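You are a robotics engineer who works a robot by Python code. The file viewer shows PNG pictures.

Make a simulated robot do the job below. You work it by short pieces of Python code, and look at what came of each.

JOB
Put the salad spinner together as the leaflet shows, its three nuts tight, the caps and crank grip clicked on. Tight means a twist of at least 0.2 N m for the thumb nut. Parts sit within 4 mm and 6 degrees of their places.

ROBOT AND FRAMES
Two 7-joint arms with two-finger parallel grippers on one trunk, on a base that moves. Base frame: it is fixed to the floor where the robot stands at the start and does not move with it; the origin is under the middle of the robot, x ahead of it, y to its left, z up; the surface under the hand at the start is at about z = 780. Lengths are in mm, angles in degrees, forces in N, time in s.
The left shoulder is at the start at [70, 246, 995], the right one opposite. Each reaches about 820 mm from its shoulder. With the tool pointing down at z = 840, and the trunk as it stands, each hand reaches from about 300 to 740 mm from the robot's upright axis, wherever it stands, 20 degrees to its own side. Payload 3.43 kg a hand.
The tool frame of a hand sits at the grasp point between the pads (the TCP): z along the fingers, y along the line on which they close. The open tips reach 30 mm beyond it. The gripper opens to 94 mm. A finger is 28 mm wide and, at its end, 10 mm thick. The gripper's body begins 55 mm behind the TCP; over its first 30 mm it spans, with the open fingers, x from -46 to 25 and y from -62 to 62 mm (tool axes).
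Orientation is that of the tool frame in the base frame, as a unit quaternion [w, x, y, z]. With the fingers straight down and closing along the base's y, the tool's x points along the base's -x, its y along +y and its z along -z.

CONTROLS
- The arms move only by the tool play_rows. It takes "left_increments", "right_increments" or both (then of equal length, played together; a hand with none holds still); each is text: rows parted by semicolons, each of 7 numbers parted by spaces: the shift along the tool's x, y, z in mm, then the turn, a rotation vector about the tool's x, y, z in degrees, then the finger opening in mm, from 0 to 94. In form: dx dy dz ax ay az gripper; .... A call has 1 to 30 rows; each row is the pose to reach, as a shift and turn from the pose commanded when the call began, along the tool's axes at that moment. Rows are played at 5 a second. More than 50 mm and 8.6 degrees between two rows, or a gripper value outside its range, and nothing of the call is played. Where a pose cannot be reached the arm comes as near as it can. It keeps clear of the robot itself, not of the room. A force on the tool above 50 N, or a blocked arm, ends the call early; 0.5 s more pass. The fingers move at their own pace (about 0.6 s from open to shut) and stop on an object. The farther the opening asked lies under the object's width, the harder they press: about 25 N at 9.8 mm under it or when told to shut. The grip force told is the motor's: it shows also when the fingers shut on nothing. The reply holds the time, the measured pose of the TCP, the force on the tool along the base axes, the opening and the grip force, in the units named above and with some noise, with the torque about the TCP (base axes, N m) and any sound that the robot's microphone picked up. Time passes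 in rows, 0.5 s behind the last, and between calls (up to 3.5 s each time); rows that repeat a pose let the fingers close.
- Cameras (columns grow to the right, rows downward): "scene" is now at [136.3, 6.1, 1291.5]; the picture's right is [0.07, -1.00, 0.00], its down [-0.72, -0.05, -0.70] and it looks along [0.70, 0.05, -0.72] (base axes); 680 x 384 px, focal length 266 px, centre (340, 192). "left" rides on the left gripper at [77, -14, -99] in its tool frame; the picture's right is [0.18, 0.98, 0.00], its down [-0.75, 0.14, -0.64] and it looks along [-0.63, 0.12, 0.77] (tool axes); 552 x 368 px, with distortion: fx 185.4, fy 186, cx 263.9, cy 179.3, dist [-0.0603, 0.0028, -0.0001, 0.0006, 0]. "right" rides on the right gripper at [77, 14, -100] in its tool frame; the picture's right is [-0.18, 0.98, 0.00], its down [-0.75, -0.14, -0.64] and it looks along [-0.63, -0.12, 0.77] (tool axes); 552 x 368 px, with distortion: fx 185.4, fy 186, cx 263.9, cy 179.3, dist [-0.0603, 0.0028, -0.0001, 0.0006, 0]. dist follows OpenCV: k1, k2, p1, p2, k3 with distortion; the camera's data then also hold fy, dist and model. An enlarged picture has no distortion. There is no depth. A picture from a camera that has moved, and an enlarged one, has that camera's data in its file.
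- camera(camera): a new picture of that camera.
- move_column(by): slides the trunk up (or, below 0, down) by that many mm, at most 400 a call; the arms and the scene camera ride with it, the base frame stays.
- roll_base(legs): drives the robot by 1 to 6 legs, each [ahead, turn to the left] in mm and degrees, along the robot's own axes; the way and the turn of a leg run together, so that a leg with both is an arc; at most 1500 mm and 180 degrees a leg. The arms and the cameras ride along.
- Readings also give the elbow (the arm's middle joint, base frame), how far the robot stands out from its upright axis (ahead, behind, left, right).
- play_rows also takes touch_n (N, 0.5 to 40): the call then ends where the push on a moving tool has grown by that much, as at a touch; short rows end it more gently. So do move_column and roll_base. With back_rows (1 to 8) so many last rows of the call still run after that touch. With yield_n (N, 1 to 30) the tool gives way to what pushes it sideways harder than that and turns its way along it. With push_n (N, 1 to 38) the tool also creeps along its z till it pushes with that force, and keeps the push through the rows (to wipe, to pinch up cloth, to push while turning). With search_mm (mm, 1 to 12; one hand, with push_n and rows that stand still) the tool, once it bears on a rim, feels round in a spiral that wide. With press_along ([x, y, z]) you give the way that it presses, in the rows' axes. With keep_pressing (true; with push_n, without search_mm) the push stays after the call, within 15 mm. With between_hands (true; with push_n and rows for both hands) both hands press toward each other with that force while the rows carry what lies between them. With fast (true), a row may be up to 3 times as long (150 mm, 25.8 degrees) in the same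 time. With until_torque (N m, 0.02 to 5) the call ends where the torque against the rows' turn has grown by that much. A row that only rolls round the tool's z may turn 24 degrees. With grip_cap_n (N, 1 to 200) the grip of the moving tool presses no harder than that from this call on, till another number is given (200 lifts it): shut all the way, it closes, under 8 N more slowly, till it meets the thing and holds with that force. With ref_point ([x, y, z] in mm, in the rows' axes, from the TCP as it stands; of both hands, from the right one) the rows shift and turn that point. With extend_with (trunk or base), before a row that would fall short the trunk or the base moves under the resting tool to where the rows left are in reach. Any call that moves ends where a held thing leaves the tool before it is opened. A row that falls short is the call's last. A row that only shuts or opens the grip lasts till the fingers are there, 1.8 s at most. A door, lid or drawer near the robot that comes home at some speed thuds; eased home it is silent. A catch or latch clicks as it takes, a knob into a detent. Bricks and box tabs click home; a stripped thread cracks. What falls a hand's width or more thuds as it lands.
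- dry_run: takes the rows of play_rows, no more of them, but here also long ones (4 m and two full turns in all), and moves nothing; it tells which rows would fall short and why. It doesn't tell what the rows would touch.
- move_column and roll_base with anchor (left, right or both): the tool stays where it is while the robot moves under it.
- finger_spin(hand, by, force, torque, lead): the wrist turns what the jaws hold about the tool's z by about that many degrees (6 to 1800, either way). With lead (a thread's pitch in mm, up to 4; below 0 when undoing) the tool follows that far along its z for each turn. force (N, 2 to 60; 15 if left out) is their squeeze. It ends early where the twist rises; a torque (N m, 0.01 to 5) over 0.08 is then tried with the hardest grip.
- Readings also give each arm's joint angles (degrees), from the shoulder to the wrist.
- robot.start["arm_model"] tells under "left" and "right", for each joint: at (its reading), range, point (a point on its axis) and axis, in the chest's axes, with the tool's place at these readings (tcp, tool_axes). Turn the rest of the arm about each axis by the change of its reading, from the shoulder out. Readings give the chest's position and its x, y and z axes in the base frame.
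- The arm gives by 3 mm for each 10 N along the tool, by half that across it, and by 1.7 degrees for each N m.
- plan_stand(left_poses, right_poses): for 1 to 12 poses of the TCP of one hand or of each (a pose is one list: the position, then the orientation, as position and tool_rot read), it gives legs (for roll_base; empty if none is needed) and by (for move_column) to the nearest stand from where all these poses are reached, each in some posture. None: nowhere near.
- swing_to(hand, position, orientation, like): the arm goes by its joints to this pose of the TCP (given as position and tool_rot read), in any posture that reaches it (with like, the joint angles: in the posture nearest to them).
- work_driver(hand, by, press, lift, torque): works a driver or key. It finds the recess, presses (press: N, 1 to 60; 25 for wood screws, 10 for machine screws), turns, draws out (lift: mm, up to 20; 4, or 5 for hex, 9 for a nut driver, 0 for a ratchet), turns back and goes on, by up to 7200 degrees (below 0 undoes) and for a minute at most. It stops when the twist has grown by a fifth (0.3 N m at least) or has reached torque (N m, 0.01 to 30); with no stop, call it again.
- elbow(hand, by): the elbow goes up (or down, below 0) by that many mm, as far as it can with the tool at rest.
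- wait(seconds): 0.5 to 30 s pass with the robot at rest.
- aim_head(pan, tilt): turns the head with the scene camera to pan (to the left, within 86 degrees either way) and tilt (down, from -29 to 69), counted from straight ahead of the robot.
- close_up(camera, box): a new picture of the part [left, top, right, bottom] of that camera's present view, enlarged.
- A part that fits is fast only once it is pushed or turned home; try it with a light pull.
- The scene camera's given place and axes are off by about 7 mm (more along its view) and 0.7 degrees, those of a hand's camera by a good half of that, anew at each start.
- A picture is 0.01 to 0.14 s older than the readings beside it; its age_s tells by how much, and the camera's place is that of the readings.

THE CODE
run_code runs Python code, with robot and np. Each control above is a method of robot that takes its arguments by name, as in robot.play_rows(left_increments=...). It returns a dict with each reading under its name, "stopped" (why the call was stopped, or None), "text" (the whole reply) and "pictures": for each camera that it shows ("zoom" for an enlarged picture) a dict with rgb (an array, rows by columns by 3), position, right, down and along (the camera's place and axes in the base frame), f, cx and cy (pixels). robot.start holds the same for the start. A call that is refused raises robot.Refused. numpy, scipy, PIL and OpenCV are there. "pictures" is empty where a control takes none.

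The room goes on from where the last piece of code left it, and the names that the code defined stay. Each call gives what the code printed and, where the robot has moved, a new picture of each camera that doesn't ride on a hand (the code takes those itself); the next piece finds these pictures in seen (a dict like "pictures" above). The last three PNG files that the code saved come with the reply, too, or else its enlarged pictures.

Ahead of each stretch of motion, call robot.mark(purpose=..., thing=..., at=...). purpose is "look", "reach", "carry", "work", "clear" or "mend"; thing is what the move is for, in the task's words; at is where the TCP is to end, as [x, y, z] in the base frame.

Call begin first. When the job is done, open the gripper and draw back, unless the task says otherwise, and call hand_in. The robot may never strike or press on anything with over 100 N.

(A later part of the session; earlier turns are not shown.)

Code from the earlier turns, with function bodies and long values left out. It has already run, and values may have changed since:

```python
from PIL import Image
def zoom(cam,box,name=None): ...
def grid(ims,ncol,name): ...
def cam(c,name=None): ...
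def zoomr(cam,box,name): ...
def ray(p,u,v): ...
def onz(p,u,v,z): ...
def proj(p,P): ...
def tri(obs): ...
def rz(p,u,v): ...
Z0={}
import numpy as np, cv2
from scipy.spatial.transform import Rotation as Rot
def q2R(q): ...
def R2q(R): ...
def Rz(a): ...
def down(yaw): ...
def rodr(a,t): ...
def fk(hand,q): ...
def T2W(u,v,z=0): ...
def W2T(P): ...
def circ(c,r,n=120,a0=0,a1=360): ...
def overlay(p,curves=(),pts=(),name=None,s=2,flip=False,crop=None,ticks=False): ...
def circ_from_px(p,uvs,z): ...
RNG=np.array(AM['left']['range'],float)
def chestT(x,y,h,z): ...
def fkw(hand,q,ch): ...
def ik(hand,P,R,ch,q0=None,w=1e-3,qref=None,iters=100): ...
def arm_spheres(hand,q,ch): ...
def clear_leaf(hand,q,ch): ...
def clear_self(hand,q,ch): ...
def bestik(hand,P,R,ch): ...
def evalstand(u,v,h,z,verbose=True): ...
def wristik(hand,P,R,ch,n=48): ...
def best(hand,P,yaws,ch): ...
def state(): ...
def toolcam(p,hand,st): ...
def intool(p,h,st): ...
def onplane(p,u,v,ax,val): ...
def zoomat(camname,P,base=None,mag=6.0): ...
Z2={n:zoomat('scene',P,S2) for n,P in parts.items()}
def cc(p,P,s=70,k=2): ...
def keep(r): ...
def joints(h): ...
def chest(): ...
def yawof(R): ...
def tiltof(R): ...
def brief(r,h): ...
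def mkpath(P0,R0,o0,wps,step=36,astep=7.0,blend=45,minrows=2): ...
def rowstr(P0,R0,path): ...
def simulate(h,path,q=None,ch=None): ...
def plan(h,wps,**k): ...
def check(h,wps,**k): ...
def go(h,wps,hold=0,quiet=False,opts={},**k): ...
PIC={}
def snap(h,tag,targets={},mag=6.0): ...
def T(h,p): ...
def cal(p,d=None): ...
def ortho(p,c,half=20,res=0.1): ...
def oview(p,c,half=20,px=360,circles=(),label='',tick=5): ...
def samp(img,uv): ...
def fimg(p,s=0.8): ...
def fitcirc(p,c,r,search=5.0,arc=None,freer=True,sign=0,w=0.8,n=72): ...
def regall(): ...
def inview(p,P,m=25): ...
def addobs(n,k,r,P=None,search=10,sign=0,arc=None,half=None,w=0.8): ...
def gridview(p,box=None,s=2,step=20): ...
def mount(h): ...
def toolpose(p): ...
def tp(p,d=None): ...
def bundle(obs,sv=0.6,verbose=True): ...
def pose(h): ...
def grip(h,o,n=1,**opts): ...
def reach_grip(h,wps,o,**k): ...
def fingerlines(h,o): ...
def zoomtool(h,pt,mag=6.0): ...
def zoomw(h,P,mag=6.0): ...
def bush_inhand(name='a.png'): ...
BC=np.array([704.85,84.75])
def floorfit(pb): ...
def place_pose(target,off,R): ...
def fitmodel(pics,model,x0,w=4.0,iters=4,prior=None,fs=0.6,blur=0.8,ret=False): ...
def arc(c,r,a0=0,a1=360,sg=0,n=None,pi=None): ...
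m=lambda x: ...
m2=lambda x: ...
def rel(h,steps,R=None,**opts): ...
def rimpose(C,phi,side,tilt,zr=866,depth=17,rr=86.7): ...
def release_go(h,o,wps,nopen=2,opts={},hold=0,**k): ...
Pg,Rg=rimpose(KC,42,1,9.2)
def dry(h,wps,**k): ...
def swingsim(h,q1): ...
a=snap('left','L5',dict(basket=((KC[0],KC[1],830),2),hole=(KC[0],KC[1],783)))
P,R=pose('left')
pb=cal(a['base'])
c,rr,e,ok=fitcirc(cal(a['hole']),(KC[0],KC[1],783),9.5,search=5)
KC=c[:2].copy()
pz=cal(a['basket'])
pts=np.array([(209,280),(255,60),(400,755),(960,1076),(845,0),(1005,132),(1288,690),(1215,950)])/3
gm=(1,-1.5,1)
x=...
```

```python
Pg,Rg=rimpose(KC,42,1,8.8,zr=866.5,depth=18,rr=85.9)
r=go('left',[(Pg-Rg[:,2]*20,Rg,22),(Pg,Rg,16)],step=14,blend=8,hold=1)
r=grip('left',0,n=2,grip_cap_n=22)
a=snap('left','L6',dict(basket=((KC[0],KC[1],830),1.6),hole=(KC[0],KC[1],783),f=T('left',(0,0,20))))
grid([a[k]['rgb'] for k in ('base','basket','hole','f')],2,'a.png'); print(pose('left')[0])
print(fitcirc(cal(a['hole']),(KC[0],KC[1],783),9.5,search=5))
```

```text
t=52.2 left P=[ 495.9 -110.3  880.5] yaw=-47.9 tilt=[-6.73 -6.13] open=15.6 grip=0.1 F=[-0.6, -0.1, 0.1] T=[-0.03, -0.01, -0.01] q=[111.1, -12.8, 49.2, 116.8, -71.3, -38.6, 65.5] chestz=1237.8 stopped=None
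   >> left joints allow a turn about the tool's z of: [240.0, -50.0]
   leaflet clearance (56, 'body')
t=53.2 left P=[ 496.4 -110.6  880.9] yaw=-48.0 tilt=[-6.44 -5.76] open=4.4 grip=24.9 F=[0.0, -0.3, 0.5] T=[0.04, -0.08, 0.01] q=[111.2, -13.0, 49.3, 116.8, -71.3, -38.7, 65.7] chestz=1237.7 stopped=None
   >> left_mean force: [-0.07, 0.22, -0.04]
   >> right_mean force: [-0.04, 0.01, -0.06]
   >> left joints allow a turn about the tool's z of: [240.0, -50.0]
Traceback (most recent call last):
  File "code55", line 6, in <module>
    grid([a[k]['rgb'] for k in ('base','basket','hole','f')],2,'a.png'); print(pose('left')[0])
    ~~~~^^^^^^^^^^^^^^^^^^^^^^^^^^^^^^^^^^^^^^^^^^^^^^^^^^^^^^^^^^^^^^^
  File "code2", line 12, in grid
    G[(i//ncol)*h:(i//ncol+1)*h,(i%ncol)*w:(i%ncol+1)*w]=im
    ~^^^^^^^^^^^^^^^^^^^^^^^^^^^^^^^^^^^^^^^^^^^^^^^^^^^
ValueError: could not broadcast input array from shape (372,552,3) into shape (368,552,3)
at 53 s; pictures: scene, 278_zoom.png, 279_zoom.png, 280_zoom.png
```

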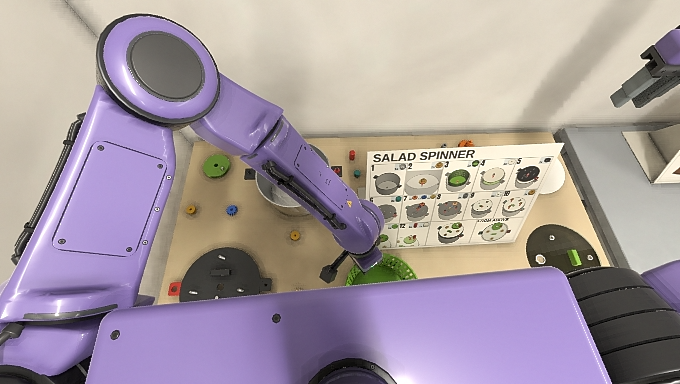

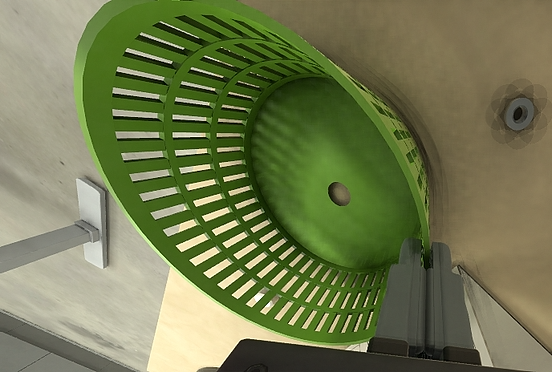

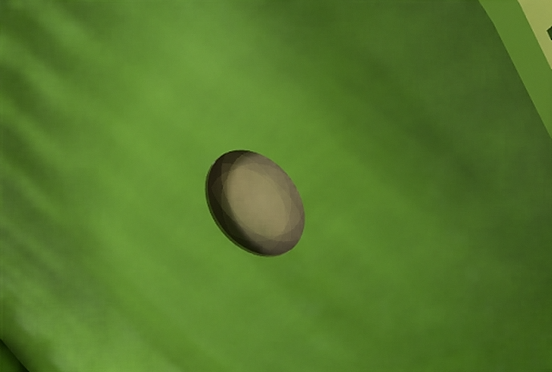

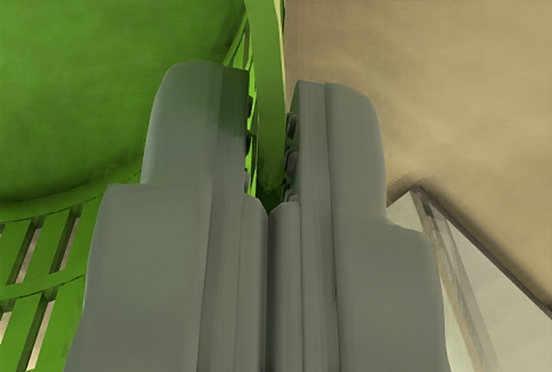

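```python
def grid(ims,ncol,name):
    h=max(i.shape[0] for i in ims); w=max(i.shape[1] for i in ims); nr=(len(ims)+ncol-1)//ncol
    G=np.zeros((nr*h,ncol*w,3),np.uint8)
    for i,im in enumerate(ims): G[(i//ncol)*h:(i//ncol)*h+im.shape[0],(i%ncol)*w:(i%ncol)*w+im.shape[1]]=im
    Image.fromarray(G).save(name)
P,R=pose('left'); c,rr,e,ok=fitcirc(cal(a['hole']),(KC[0],KC[1],783),9.5,search=5); print(c,rr)
hole_t=R.T@(c-P); up_t=R.T@np.array([0,0,1.]); print('hole in tool',hole_t,up_t)
def hand_for(C,zb,R): return np.array([C[0],C[1],zb+3])-R@hole_t
wps=[(P+[0,0,60],),(hand_for((455,-90),935,R),),(hand_for((560,20),935,R),),(hand_for(BC,935,R),),(hand_for(BC,795,R),)]
print(dry('left',wps,step=36,blend=50))
robot.mark(purpose='carry',thing='basket',at=hand_for(BC,795,R).tolist())
r=go('left',[(P+[2,2,45],)],step=20,hold=1)
a=snap('left','L7',dict(basket=(T('left',hole_t+up_t*47),1.6),hole=T('left',hole_t),f=T('left',(0,0,20))))
grid([a[k]['rgb'] for k in ('base','basket','hole','f')],2,'a.png')
```

```text
[ 431.8  -169.85  783.  ] 9.516702181121575
hole in tool [ -0.22 -71.11 108.4 ] [ 0.   -0.15 -0.99]
(19, {'leaf': (63, 'body'), 'own': 51, 'err': np.float64(0.0), 'q': array([ 96.7 ,  23.39,  52.37,  76.52, -44.26, -71.17,   1.38])}, 'every row is in reach')
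t=54.4 left P=[ 496.8 -108.4  923.3] yaw=-48.0 tilt=[-6.44 -5.76] open=4.2 grip=24.7 F=[0.8, -0.1, -1.9] T=[0.05, -0.09, 0.02] q=[116.4, -7.6, 54.7, 121.2, -64.2, -43.6, 63.4] chestz=1236.9 stopped=None
   >> left joints allow a turn about the tool's z of: [250.0, -70.0]
   leaflet clearance (76, 'body')
at 54 s; pictures: scene, a.png
```

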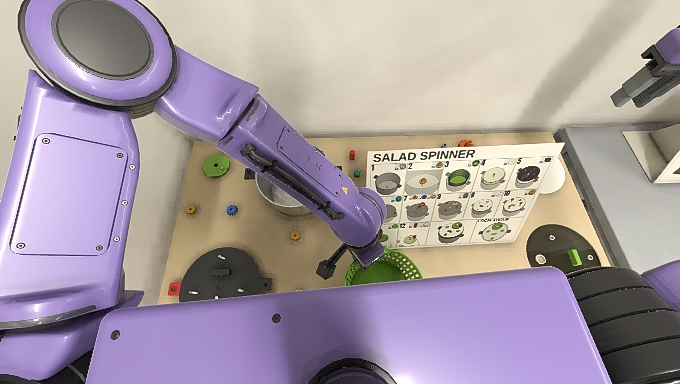

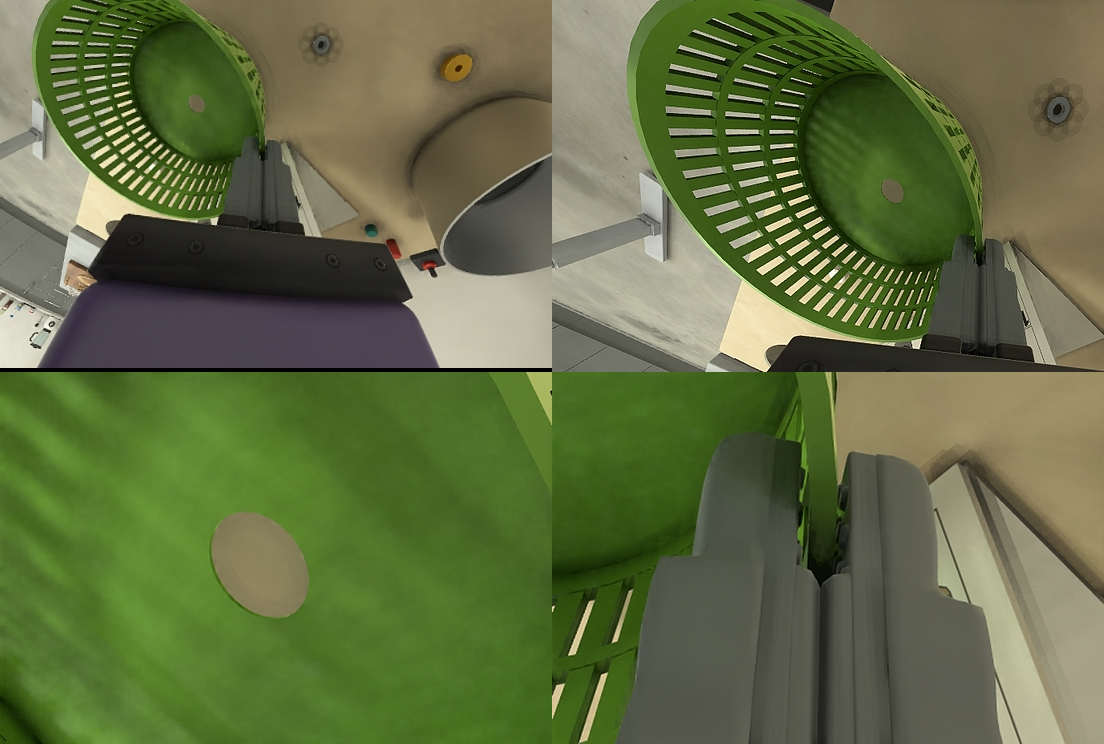

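```python
G_t=np.array([0,0,21.]); dG=np.linalg.norm(hole_t-G_t); hole_t0=hole_t.copy(); up_t0=up_t.copy()
def basket_inhand():
    p=zoomtool('left',hole_t0); q=tp(p)
    # circle in the basket's floor plane: work in a frame whose z is the basket's up
    B=Rot.align_vectors([[0,0,1.]],[up_t0])[0].as_matrix(); qq=dict(q)
    for k in ('position','right','down','along'): qq[k]=B@q[k]
    c,rr,e,ok=fitcirc(qq,B@hole_t0,9.5,search=8); o=q['position']; d=B.T@c-o; d/=np.linalg.norm(d)
    bq=d@(o-G_t); s=-bq+np.sqrt(bq*bq-((o-G_t)@(o-G_t)-dG**2)); H=o+s*d
    Rs=Rot.align_vectors([H-G_t],[hole_t0-G_t])[0]; print('hole in tool',H,'r',round(rr,2),'sag',np.degrees(Rs.as_rotvec())); return H,Rs.apply(up_t0)
hole_t,up_t=basket_inhand()
_,Rk=rimpose(BC,42,1,6.3); print('basket up',np.degrees(Rk@up_t)[:2])
wps=[(hand_for((440,-160),915,Rg),),(hand_for((460,-85),938,Rg),),(hand_for((570,25),938,Rk),Rk),(hand_for(BC,935,Rk),),(hand_for(BC,850,Rk),)]
print(dry('left',wps,step=36,blend=45))
```

```text
hole in tool [ -0.27 -70.8  108.65] r 9.31 sag [-0.2  -0.02 -0.01]
basket up [-2.07 -1.74]
(17, {'leaf': (82, 'body'), 'own': 37, 'err': np.float64(0.0), 'q': array([104.59,  26.48,  53.53,  84.33, -44.12, -75.33,   7.64])}, 'every row is in reach')
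at 54 s; pictures: scene, 296_zoom.png
```

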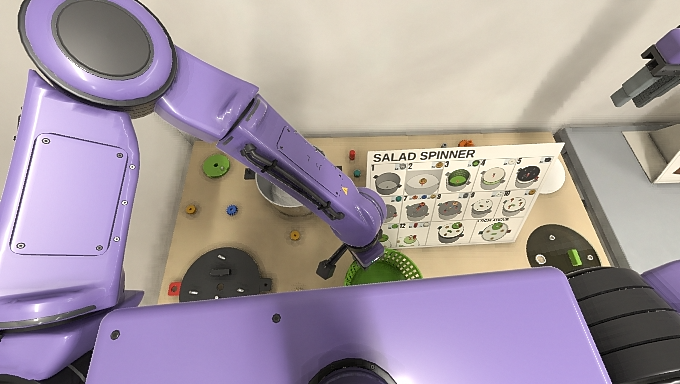

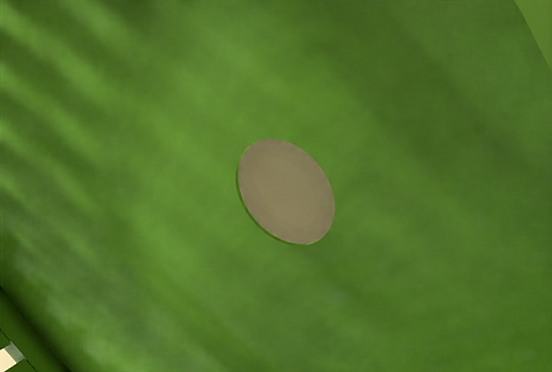

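```python
wps[-1]=(hand_for(BC,820,Rk),)
r=go('left',wps,step=34,blend=45,hold=1)
hole_t,up_t=basket_inhand(); P,R=pose('left'); print('hole world',P+R@hole_t,np.degrees(R@up_t)[:2])
a=snap('left','L8',dict(wide=((BC[0],BC[1],850),1.3),hole=(BC[0],BC[1],815),f=T('left',(0,10,25))))
grid([a[k]['rgb'] for k in ('base','wide','hole','f')],2,'a.png')
```

```text
t=58.5 left P=[765.3 138.5 921.4] yaw=-48.2 tilt=[-4.73 -4.4 ] open=4.2 grip=25.1 F=[-0.2, 0.4, -1.4] T=[0.11, -0.08, -0.01] q=[101.2, 25.3, 52.6, 82.6, -46.4, -71.9, 6.1] chestz=1236.3 stopped=None
   >> left joints allow a turn about the tool's z of: [190.0, -220.0]
   leaflet clearance (184, 'body')
hole in tool [ -0.32 -70.92 108.55] r 9.53 sag [-0.13 -0.04 -0.03]
hole world [704.16  82.25 821.46] [-1.98 -1.38]
at 58 s; pictures: scene, a.png
```

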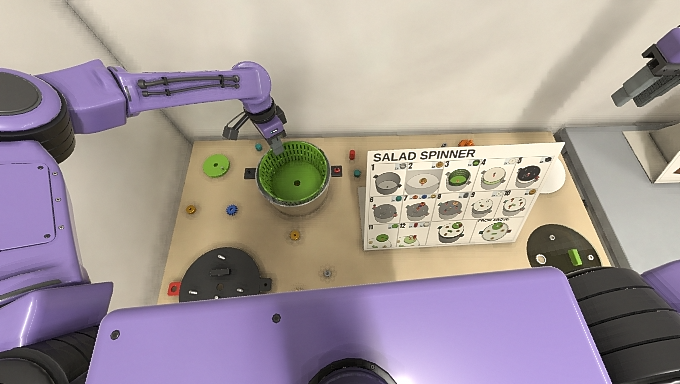

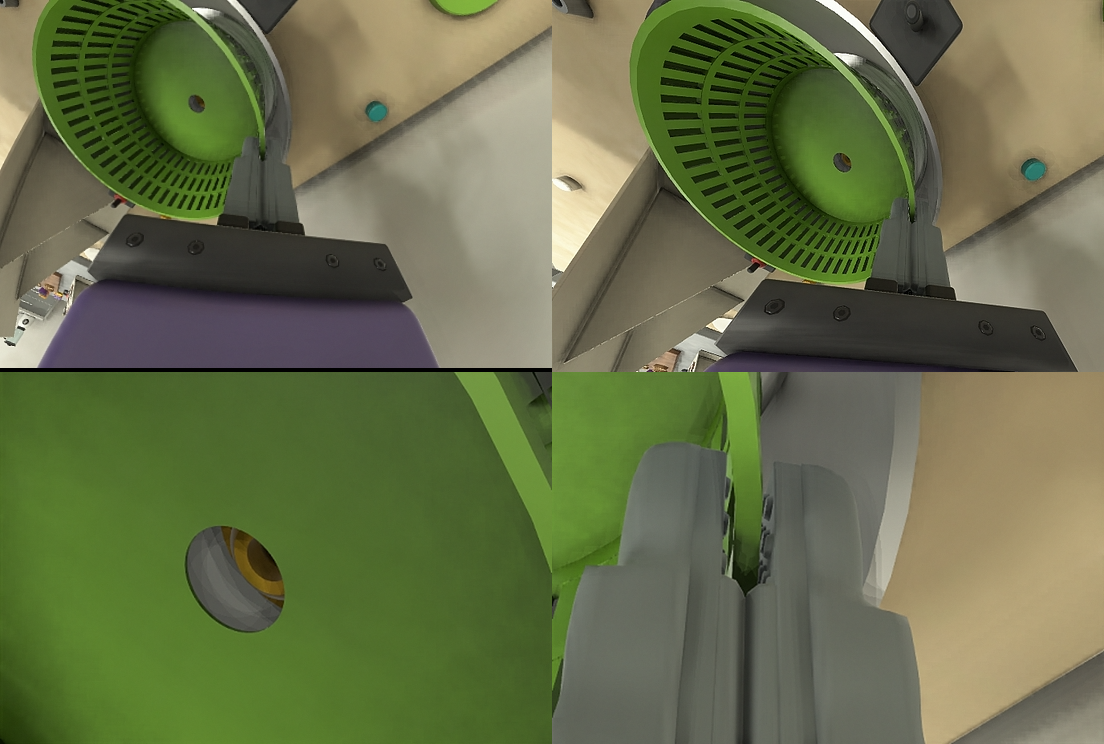

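```python
p=cal(a['hole']); 
im=oview(p,(BC[0],BC[1],807),15,600,[(BC[0],BC[1],4.36),(BC[0],BC[1],7)]); Image.fromarray(im).save('a.png')
ang=np.degrees(np.arctan2(*(BC-p['position'][:2])[::-1])); print(ang)
x=fitmodel(p,lambda x:[arc((x[0],x[1],807),4.36,ang-70,ang+70,1),arc((x[0],x[1],807),7,ang-55,ang+55,-1)],[BC[0],BC[1],],w=10)
overlay(p,[circ((x[0],x[1],807),4.36),circ((x[0],x[1],807),7)],name='b.png',s=3)
pw=cal(a['wide']); xr=fitmodel(pw,lambda x:[arc((x[0],x[1],889.5),98.5,55,125,1),arc((x[0],x[1],889.5),101.5,55,80,-1)],[BC[0],BC[1]],w=6)
```

```text
-93.8684574139
  fit [704.79  83.02] sd [0.06 0.04] rms px 0.50 ok 55/62
  fit [704.03  81.45] sd [0.46 0.14] rms px 0.21 ok 25/29
at 58 s; pictures: a.png, b.png
```

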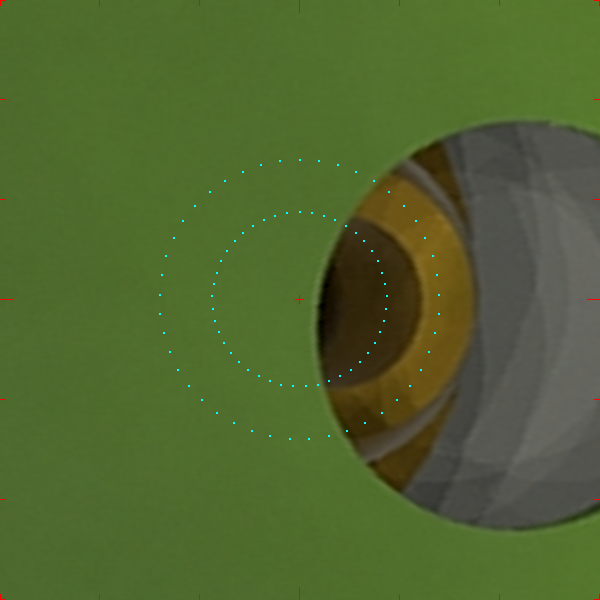

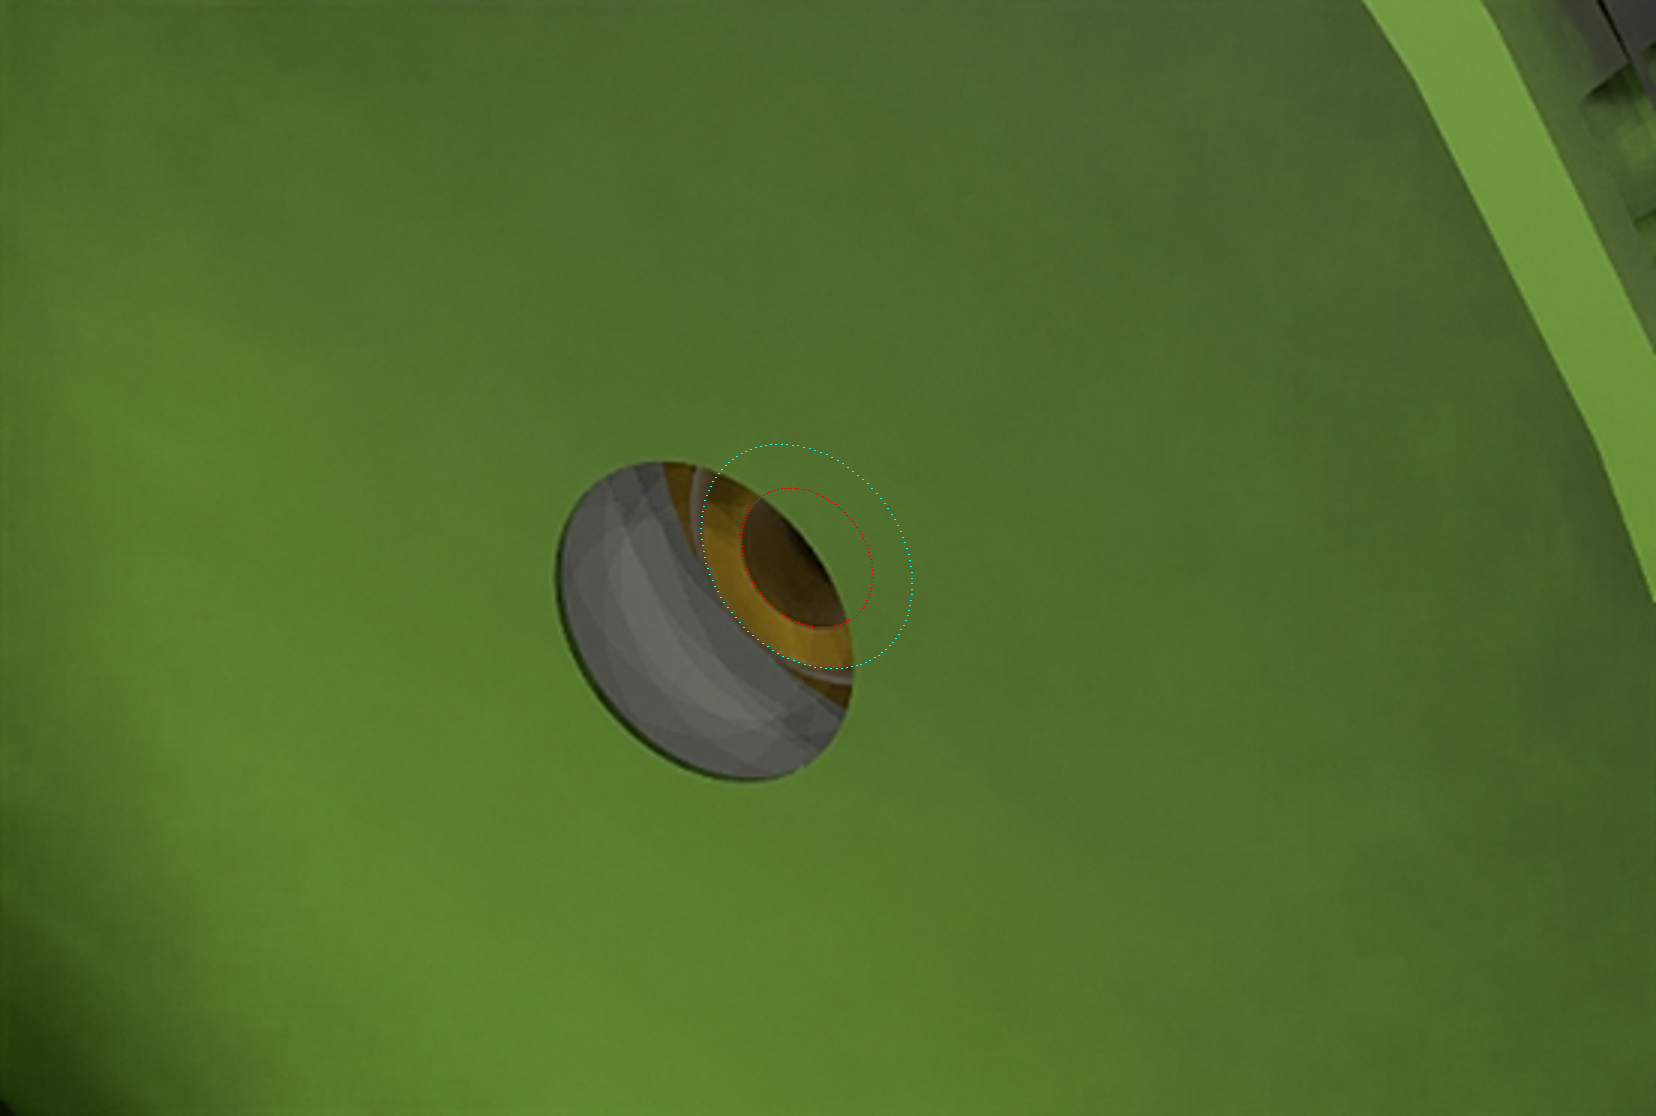

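```python
r=rel('left',[(0.4,0.3,-z) for z in (2,5,8,11,13,15,17,19,21,23,24.5)],touch_n=2.5)
hole_t,up_t=basket_inhand(); P,R=pose('left'); print('hole world',P+R@hole_t,np.degrees(R@up_t)[:2])
a=snap('left','L9',dict(wide=((BC[0],BC[1],850),1.3),hole=(BC[0],BC[1],800),f=T('left',(0,10,25))))
grid([a[k]['rgb'] for k in ('base','wide','hole','f')],2,'a.png')
```

```text
t=61.1 left P=[766.4 140.  898.1] yaw=-48.0 tilt=[-4.87 -4.47] open=4.2 grip=25.2 F=[-0.5, -1.7, 0.4] T=[0.05, -0.08, -0.02] q=[98.5, 24.1, 51.8, 80.1, -47.6, -69.4, 4.4] chestz=1236.3 stopped=None
   >> left joints allow a turn about the tool's z of: [190.0, -220.0]
hole in tool [ -0.34 -71.03 108.47] r 9.6 sag [-0.05 -0.05 -0.04]
hole world [705.75  83.56 797.48] [-1.94 -1.27]
at 61 s; pictures: scene, a.png
```

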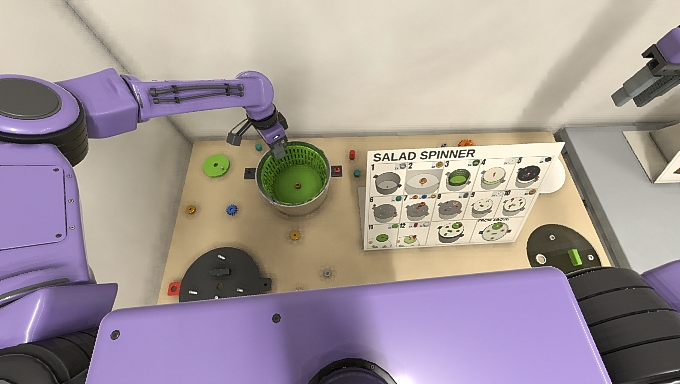

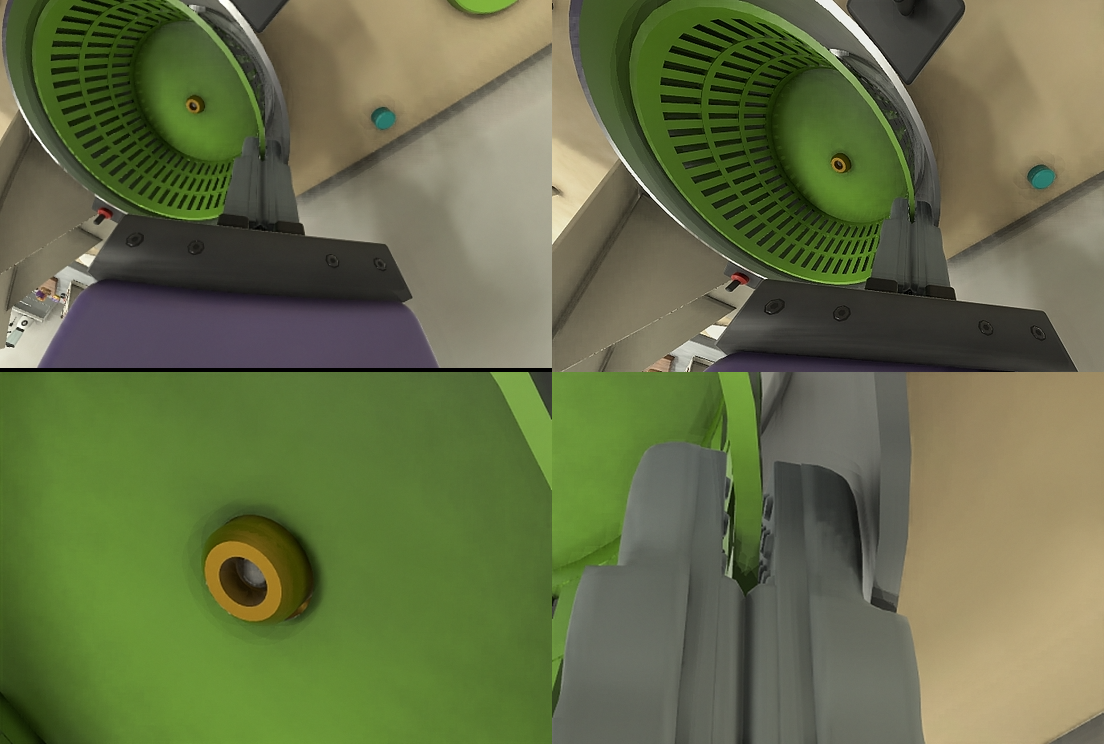

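```python
regall()
pL=[cal(Z0['lid']),cal(Z2['lid']),cal(PIC['S3']['lid']),cal(PIC['L1']['lid']),cal(PIC['L2']['lid'])]
grid([oview(p,(405,233,785),140,560,tick=20) for p in (pL[1],pL[3],pL[4],pL[0])],2,'a.png')
```

```text
at 61 s; pictures: a.png
```

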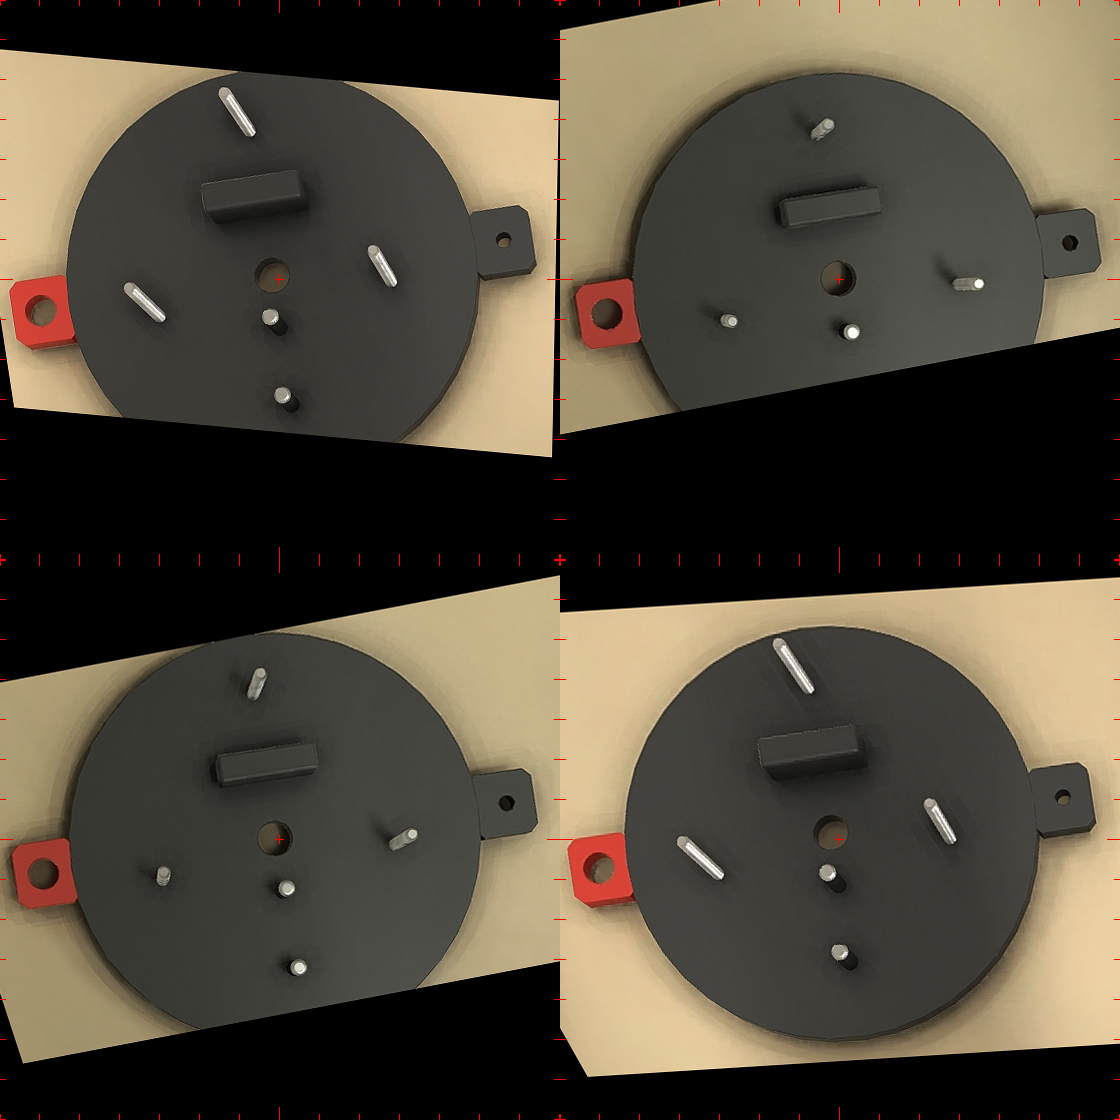

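```python
def simseq(h,legs,q=None,start=None):
    P0,R0=start or pose(h); q=joints(h) if q is None else q
    for wps in legs:
        path=mkpath(P0,R0,30,wps,step=36); s=simulate(h,path,q=q); q=s['q']; P0,R0=path[-1][:2]; print('  ',len(path),'rows',s['leaf'],s['own'],s['err'],q.round())
    return q
P,R=pose('left'); H=np.array([440.6,240.3]); HB=np.array([BC[0]-34.6,BC[1]-5.3])
for y0,y1 in ((-81.3,98.7),(98.7,-81.3)):
    print(y0)
    simseq('left',[[(P+[0,0,90],),((600,200,1000),down((y0-48)/2)),((H[0],H[1],950),down(y0))],[((H[0],H[1],818),)],[((H[0],H[1],900),down(y0+(y1-y0)*0.02)),((500,200,980),down((y0+y1)/2)),((HB[0],HB[1],980),down(y1))],[((HB[0],HB[1],925),)]])
```

```text
-81.3
   14 rows (184, 'body') 156 50.1 [117.  99.  38. 141. -74. -99. -18.]
   6 rows (334, 'body') 133 45.6 [  98.   84.   27.  137. -118.  -65.   -8.]
   30 rows (73, 'cam') 96 40.9 [147. -22.  15. 113.  28. -35. 105.]
   4 rows (65, 'cam') 144 0.0 [137. -22.  13. 110.  24. -28. 104.]
98.7
   25 rows (184, 'body') 122 46.7 [146.  11. -14. 142.  -4. -14.  80.]
   6 rows (273, 'cam') 133 42.1 [115.  13.  -8. 137. -11.  26.  69.]
   30 rows (136, 'body') 104 40.9 [138.   2.  27. 113. -25. -39. -33.]
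   4 rows (128, 'flange') 176 0.0 [130.  -3.  24. 110. -29. -32. -33.]
at 61 s; pictures: none, as the robot has not moved
```

```python
for y0,y1 in ((-81.3,98.7),(98.7,-81.3)):
    print(y0)
    simseq('left',[[(P+[0,0,70],),((640,235,965),down((y0*0.35-48*0.65))),((520,245,905),down(y0*0.8-48*.2)),((H[0]+10,H[1]+1.5,868),down(y0))],[((H[0],H[1],850),),((H[0],H[1],818),)],[((H[0],H[1],855),down(y0)),((515,235,930),down(y0+(y1-y0)*0.3)),((560,180,965),down(y0+(y1-y0)*0.55)),((HB[0],HB[1],965),down(y1))],[((HB[0],HB[1],925),)]])
```

```text
-81.3
   14 rows (185, 'body') 131 0.0 [ 117.   98.   20.  143. -106.  -81.  -15.]
   4 rows (334, 'body') 132 0.0 [ 111.   78.   12.  137. -119.  -60.   -4.]
   29 rows (68, 'cam') 119 0.0 [124.  19.  40. 112. -52. -55. 171.]
   3 rows (65, 'cam') 209 0.0 [119.  16.  37. 110. -57. -49. 171.]
98.7
   25 rows (185, 'body') 131 0.0 [ 148.   79.  -15.  143. -108.  -65.  171.]
   4 rows (273, 'cam') 132 0.0 [ 142.  101.  -14.  137. -116.  -77.  164.]
   29 rows (135, 'body') 118 0.0 [110.  31.  55. 112. -62. -73.   2.]
   3 rows (128, 'flange') 222 0.0 [105.  29.  54. 110. -68. -69.   2.]
at 61 s; pictures: none, as the robot has not moved
```

```python
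def clear_wall(h,q,ch):
    best=1e9
    for n,c,r in arm_spheres(h,q,ch):
        t=W2T(c); best=min(best,368-t[1]-r,912-t[0]-r)
    return round(best)
def simulate(h,path,q=None,ch=None):
    q=joints(h) if q is None else q; ch=ch or chest(); worst=(999,'');ws=999;emax=0;ww=999
    for P,R,o in path:
        for it in range(12):
            p,Rr,pts,axs=fkw(h,q,ch)
            e=np.r_[(P-p)/200,Rot.from_matrix(R@Rr.T).as_rotvec()]; J=np.r_[np.cross(axs,p-pts).T/200,axs.T]
            free=np.ones(7,bool)
            for k in range(2):
                Jf=J*free; dq=np.degrees(Jf.T@np.linalg.solve(Jf@Jf.T+1e-4*np.eye(6),e))
                free&=~(((q+dq)<RNG[:,0]+0.5)|((q+dq)>RNG[:,1]-0.5))
            q=np.clip(q+np.clip(dq,-15,15),RNG[:,0]+.5,RNG[:,1]-.5)
        emax=max(emax,np.linalg.norm(e)*200); worst=min(worst,clear_leaf(h,q,ch)); ws=min(ws,clear_self(h,q,ch)); ww=min(ww,clear_wall(h,q,ch))
    return dict(leaf=worst,own=ws,wall=ww,err=round(float(emax),1),q=q.round())
def simseq(h,legs,q=None,start=None):
    P0,R0=start or pose(h); q=joints(h) if q is None else q
    for wps in legs:
        path=mkpath(P0,R0,30,wps,step=36); s=simulate(h,path,q=q); q=s['q']; P0,R0=path[-1][:2]; print('  ',len(path),'rows',s)
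    return q
def posture(h,P,R,q3,q5max=110):
    o=[q for q in wristik(h,P,R,chest(),n=96) if abs(q[4])<q5max and q[5]<=0]
    return min(o,key=lambda q:abs(q[2]-q3))
def swingsim(h,q1,q0=None):
    q0=joints(h) if q0 is None else q0; ch=chest()
    for s in np.linspace(0,1,7):
        q=q0+(np.array(q1)-q0)*s; P,R,_,_=fkw(h,q,ch); print('  ',P.round(),clear_leaf(h,q,ch),clear_self(h,q,ch),clear_wall(h,q,ch),tiltof(R).round())
qup=simseq('left',[[(P+[-5,-4,85],)]])
for y0,y1 in ((-81.3,98.7),(98.7,-81.3)):
  for q3 in (-8,8):
    Ps=np.array([570,245,965.]); qs=posture('left',Ps,down(y0),q3); print(y0,qs.round())
    simseq('left',[[((500,243,900),),((H[0]+10,H[1]+1.5,868),)],[((H[0],H[1],850),),((H[0],H[1],818),)],[((H[0],H[1],855),down(y0)),((515,235,930),down(y0+(y1-y0)*0.3)),((560,180,965),down(y0+(y1-y0)*0.55)),((HB[0],HB[1],965),down(y1))],[((HB[0],HB[1],925),)]],q=qs,start=(Ps,down(y0)))
swingsim('left',qs,qup)
```

```text
4 rows {'leaf': (180, 'body'), 'own': 266, 'wall': 56, 'err': 0.0, 'q': array([109.,  27.,  53.,  87., -41., -77.,   9.])}
-81.3 [ 148.   -5.   -8.  133.   34.  -21. -118.]
   6 rows {'leaf': (316, 'body'), 'own': 131, 'wall': 78, 'err': 0.0, 'q': array([ 130.,   21.,   -9.,  143.,   15.,   20., -139.])}
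   4 rows {'leaf': (334, 'body'), 'own': 132, 'wall': 55, 'err': 0.0, 'q': array([ 116.,   26.,   -5.,  137.,    9.,   28., -141.])}
   29 rows {'leaf': (68, 'cam'), 'own': 109, 'wall': 59, 'err': 0.0, 'q': array([144., -22.,  14., 112.,  27., -33., 104.])}
   3 rows {'leaf': (65, 'cam'), 'own': 150, 'wall': 164, 'err': 0.0, 'q': array([137., -22.,  13., 110.,  24., -28., 103.])}
-81.3 [148.  44.   8. 133. -65. -48. -26.]
   6 rows {'leaf': (316, 'body'), 'own': 131, 'wall': -38, 'err': 0.0, 'q': array([ 135.,   51.,   -7.,  143., -117.,  -41.,    5.])}
   4 rows {'leaf': (334, 'body'), 'own': 132, 'wall': -55, 'err': 0.0, 'q': array([ 118.,   58.,    2.,  137., -126.,  -45.,   10.])}
   29 rows {'leaf': (68, 'cam'), 'own': 119, 'wall': -54, 'err': 0.0, 'q': array([134.,   5.,  29., 112., -34., -41., 154.])}
   3 rows {'leaf': (65, 'cam'), 'own': 186, 'wall': 164, 'err': 0.0, 'q': array([128.,   2.,  26., 110., -38., -35., 154.])}
98.7 [148.  -5.  -8. 133.  34. -21.  62.]
   6 rows {'leaf': (251, 'cam'), 'own': 131, 'wall': 78, 'err': 0.0, 'q': array([130.,  21.,  -9., 143.,  15.,  20.,  41.])}
   4 rows {'leaf': (273, 'cam'), 'own': 132, 'wall': 55, 'err': 0.0, 'q': array([116.,  26.,  -5., 137.,   9.,  28.,  39.])}
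   29 rows {'leaf': (135, 'body'), 'own': 118, 'wall': 59, 'err': 0.0, 'q': array([134.,   4.,  28., 112., -32., -40., -28.])}
   3 rows {'leaf': (128, 'flange'), 'own': 185, 'wall': 164, 'err': 0.0, 'q': array([129.,   0.,  26., 110., -36., -34., -27.])}
98.7 [148.  44.   8. 133. -65. -48. 154.]
   6 rows {'leaf': (251, 'cam'), 'own': 131, 'wall': -91, 'err': 0.0, 'q': array([ 150.,   80.,  -17.,  143., -108.,  -66.,  171.])}
   4 rows {'leaf': (273, 'cam'), 'own': 132, 'wall': -92, 'err': 0.0, 'q': array([ 145.,   99.,  -17.,  137., -116.,  -75.,  165.])}
   29 rows {'leaf': (135, 'body'), 'own': 118, 'wall': -92, 'err': 0.0, 'q': array([108.,  31.,  57., 112., -62., -74.,   2.])}
   3 rows {'leaf': (128, 'flange'), 'own': 222, 'wall': 57, 'err': 0.0, 'q': array([104.,  30.,  55., 110., -68., -70.,   2.])}
   [762. 134. 982.] (178, 'body') 265 61 [-5. -4.]
   [741. 167. 980.] (195, 'body') 258 59 [-3. -0.]
   [714. 198. 978.] (218, 'body') 250 45 [-2.  3.]
   [683. 223. 975.] (245, 'body') 240 32 [-1.  4.]
   [648. 241. 972.] (241, 'cam') 229 19 [-0.  4.]
   [610. 249. 968.] (242, 'cam') 223 6 [-0.  3.]
   [570. 245. 965.] (249, 'cam') 198 -6 [0. 0.]
at 61 s; pictures: none, as the robot has not moved
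```

```python
robot.mark(purpose='clear',thing='basket',at=[762,136,985])
r=rel('left',[(-0.6,-0.5,0.5,0,8),(-1.2,-1.0,1,0,8),(-1.2,-1.0,2,0,8),(-1,-0.8,6,0,8),(0,0,12,0,8),(0,0,20,0,9),(0,0,35,0,14),(-2,0,58,0,22),(-4,0,78,0,28),(-5,0,87,0,28)])
a=snap('left','L10',dict(wide=((BC[0],BC[1],850),1.6),hole=(BC[0],BC[1],795)))
s=snap('scene','S6',dict(bowl=(705,84,850)))
grid([a['wide']['rgb'],a['hole']['rgb']],2,'a.png')
overlay(cal(s['bowl']),[circ((BC[0],BC[1],874.5),87.7,300),circ((BC[0],BC[1],889.5),98.5,300),circ((BC[0],BC[1],807),7)],name='b.png')
```

```text
t=63.6 left P=[760.  139.4 986.2] yaw=-48.1 tilt=[-4.62 -4.45] open=27.9 grip=0.1 F=[-1.0, -1.5, 0.1] T=[0.01, -0.01, 0.02] q=[109.7, 28.0, 53.3, 87.7, -40.7, -78.0, 9.0] chestz=1234.6 stopped=None
   >> left joints allow a turn about the tool's z of: [200.0, -210.0]
at 64 s; pictures: scene, a.png, b.png
```

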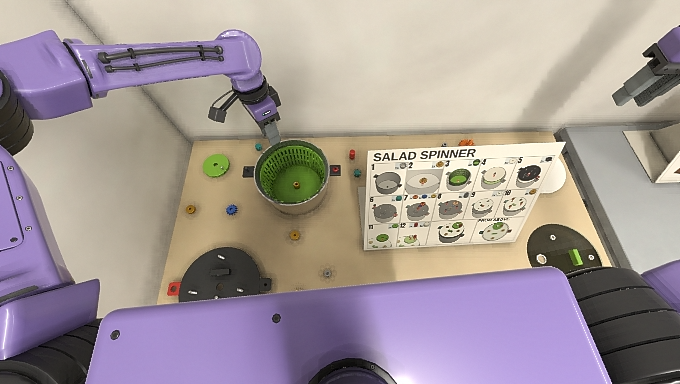

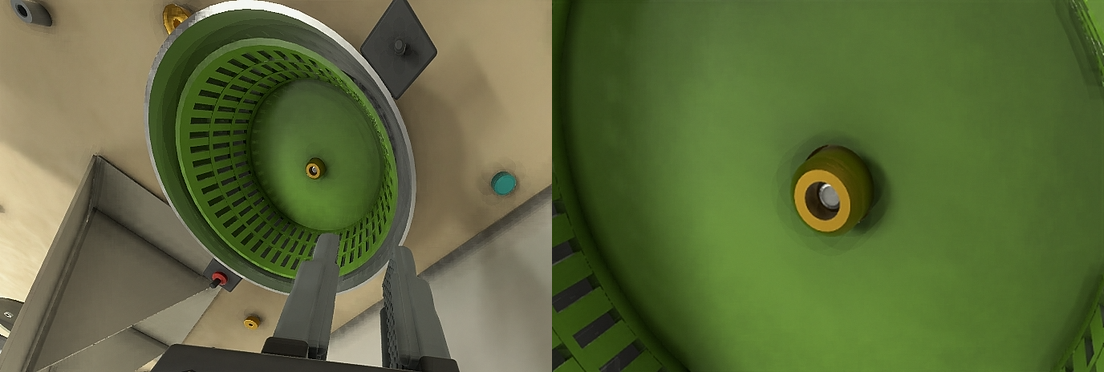

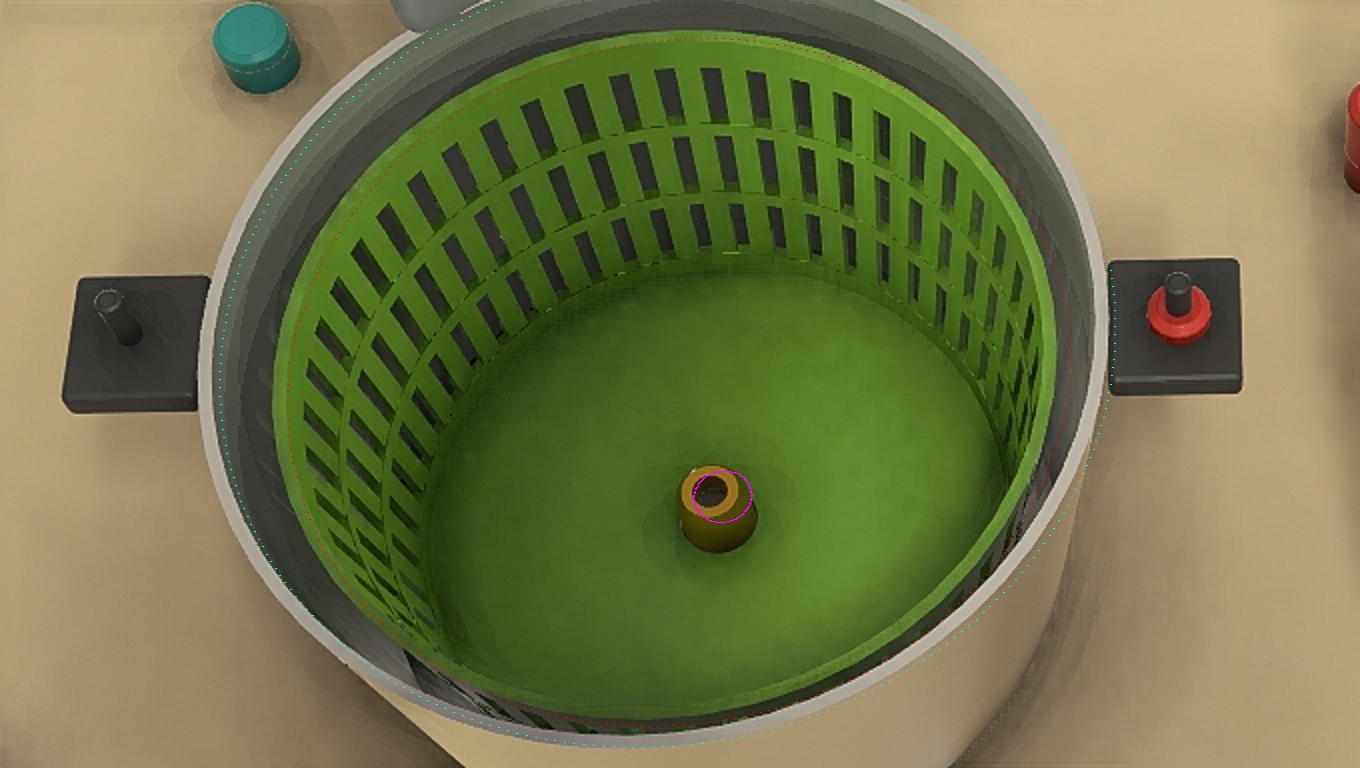

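```python
ps=cal(s['bowl']); pw=cal(a['wide']); ph=cal(a['hole'])
for p in (ps,pw):
    xb=fitmodel(p,lambda x:[arc((x[0],x[1],889.5),98.5,-100,100 if p is ps else 10,1),arc((x[0],x[1],889.5),98.5,100 if p is ps else 130,260,1)],[706,87],w=6)
    xk=fitmodel(p,lambda x:[arc((x[0],x[1],x[2]),87.7,-110,110 if p is ps else -10,gm),arc((x[0],x[1],x[2]),87.7,130,250,gm)][:1 if p is ps else 2],[xb[0],xb[1],874.5],w=5)
print(fitcirc(ps,(706,87,807),4.36,search=3,sign=1),fitcirc(ph,(706,87,807),4.36,search=3,sign=1))
overlay(pw,[circ((xk[0],xk[1],xk[2]),87.7,300),circ((xb[0],xb[1],889.5),98.5,300)],name='a.png',s=2)
b=PIC['R11']; pp=cal(b['plate']); xp=fitcirc(pp,(847,-622,783),88.5,search=10,w=1.5); print(xp)
grid([oview(cal(b['hex']),(xp[0][0],xp[0][1],z),15,400,label=str(z)) for z in (783,805,815)],3,'b.png')
```

```text
fit [707.6   88.32] sd [0.15 0.23] rms px 0.62 ok 33/90
  fit [705.38  87.68 877.26] sd [0.62 0.24 0.89] rms px 0.45 ok 55/55
  fit [708.84  90.6 ] sd [0.27 0.39] rms px 0.49 ok 42/59
  fit [707.74  85.06 870.71] sd [0.46 0.6  0.9 ] rms px 0.50 ok 47/55
(array([706.03,  88.16, 807.  ]), np.float64(4.296418068226911), 0.061842226347885436, 1.0) (array([707.28,  88.11, 807.  ]), np.float64(4.344361023649063), 0.054211528293310704, 0.9027777777777778)
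(array([ 859.2 , -641.72,  783.  ]), np.float64(89.8940287966679), 0.1653848407890066, 1.0)
at 64 s; pictures: a.png, b.png
```

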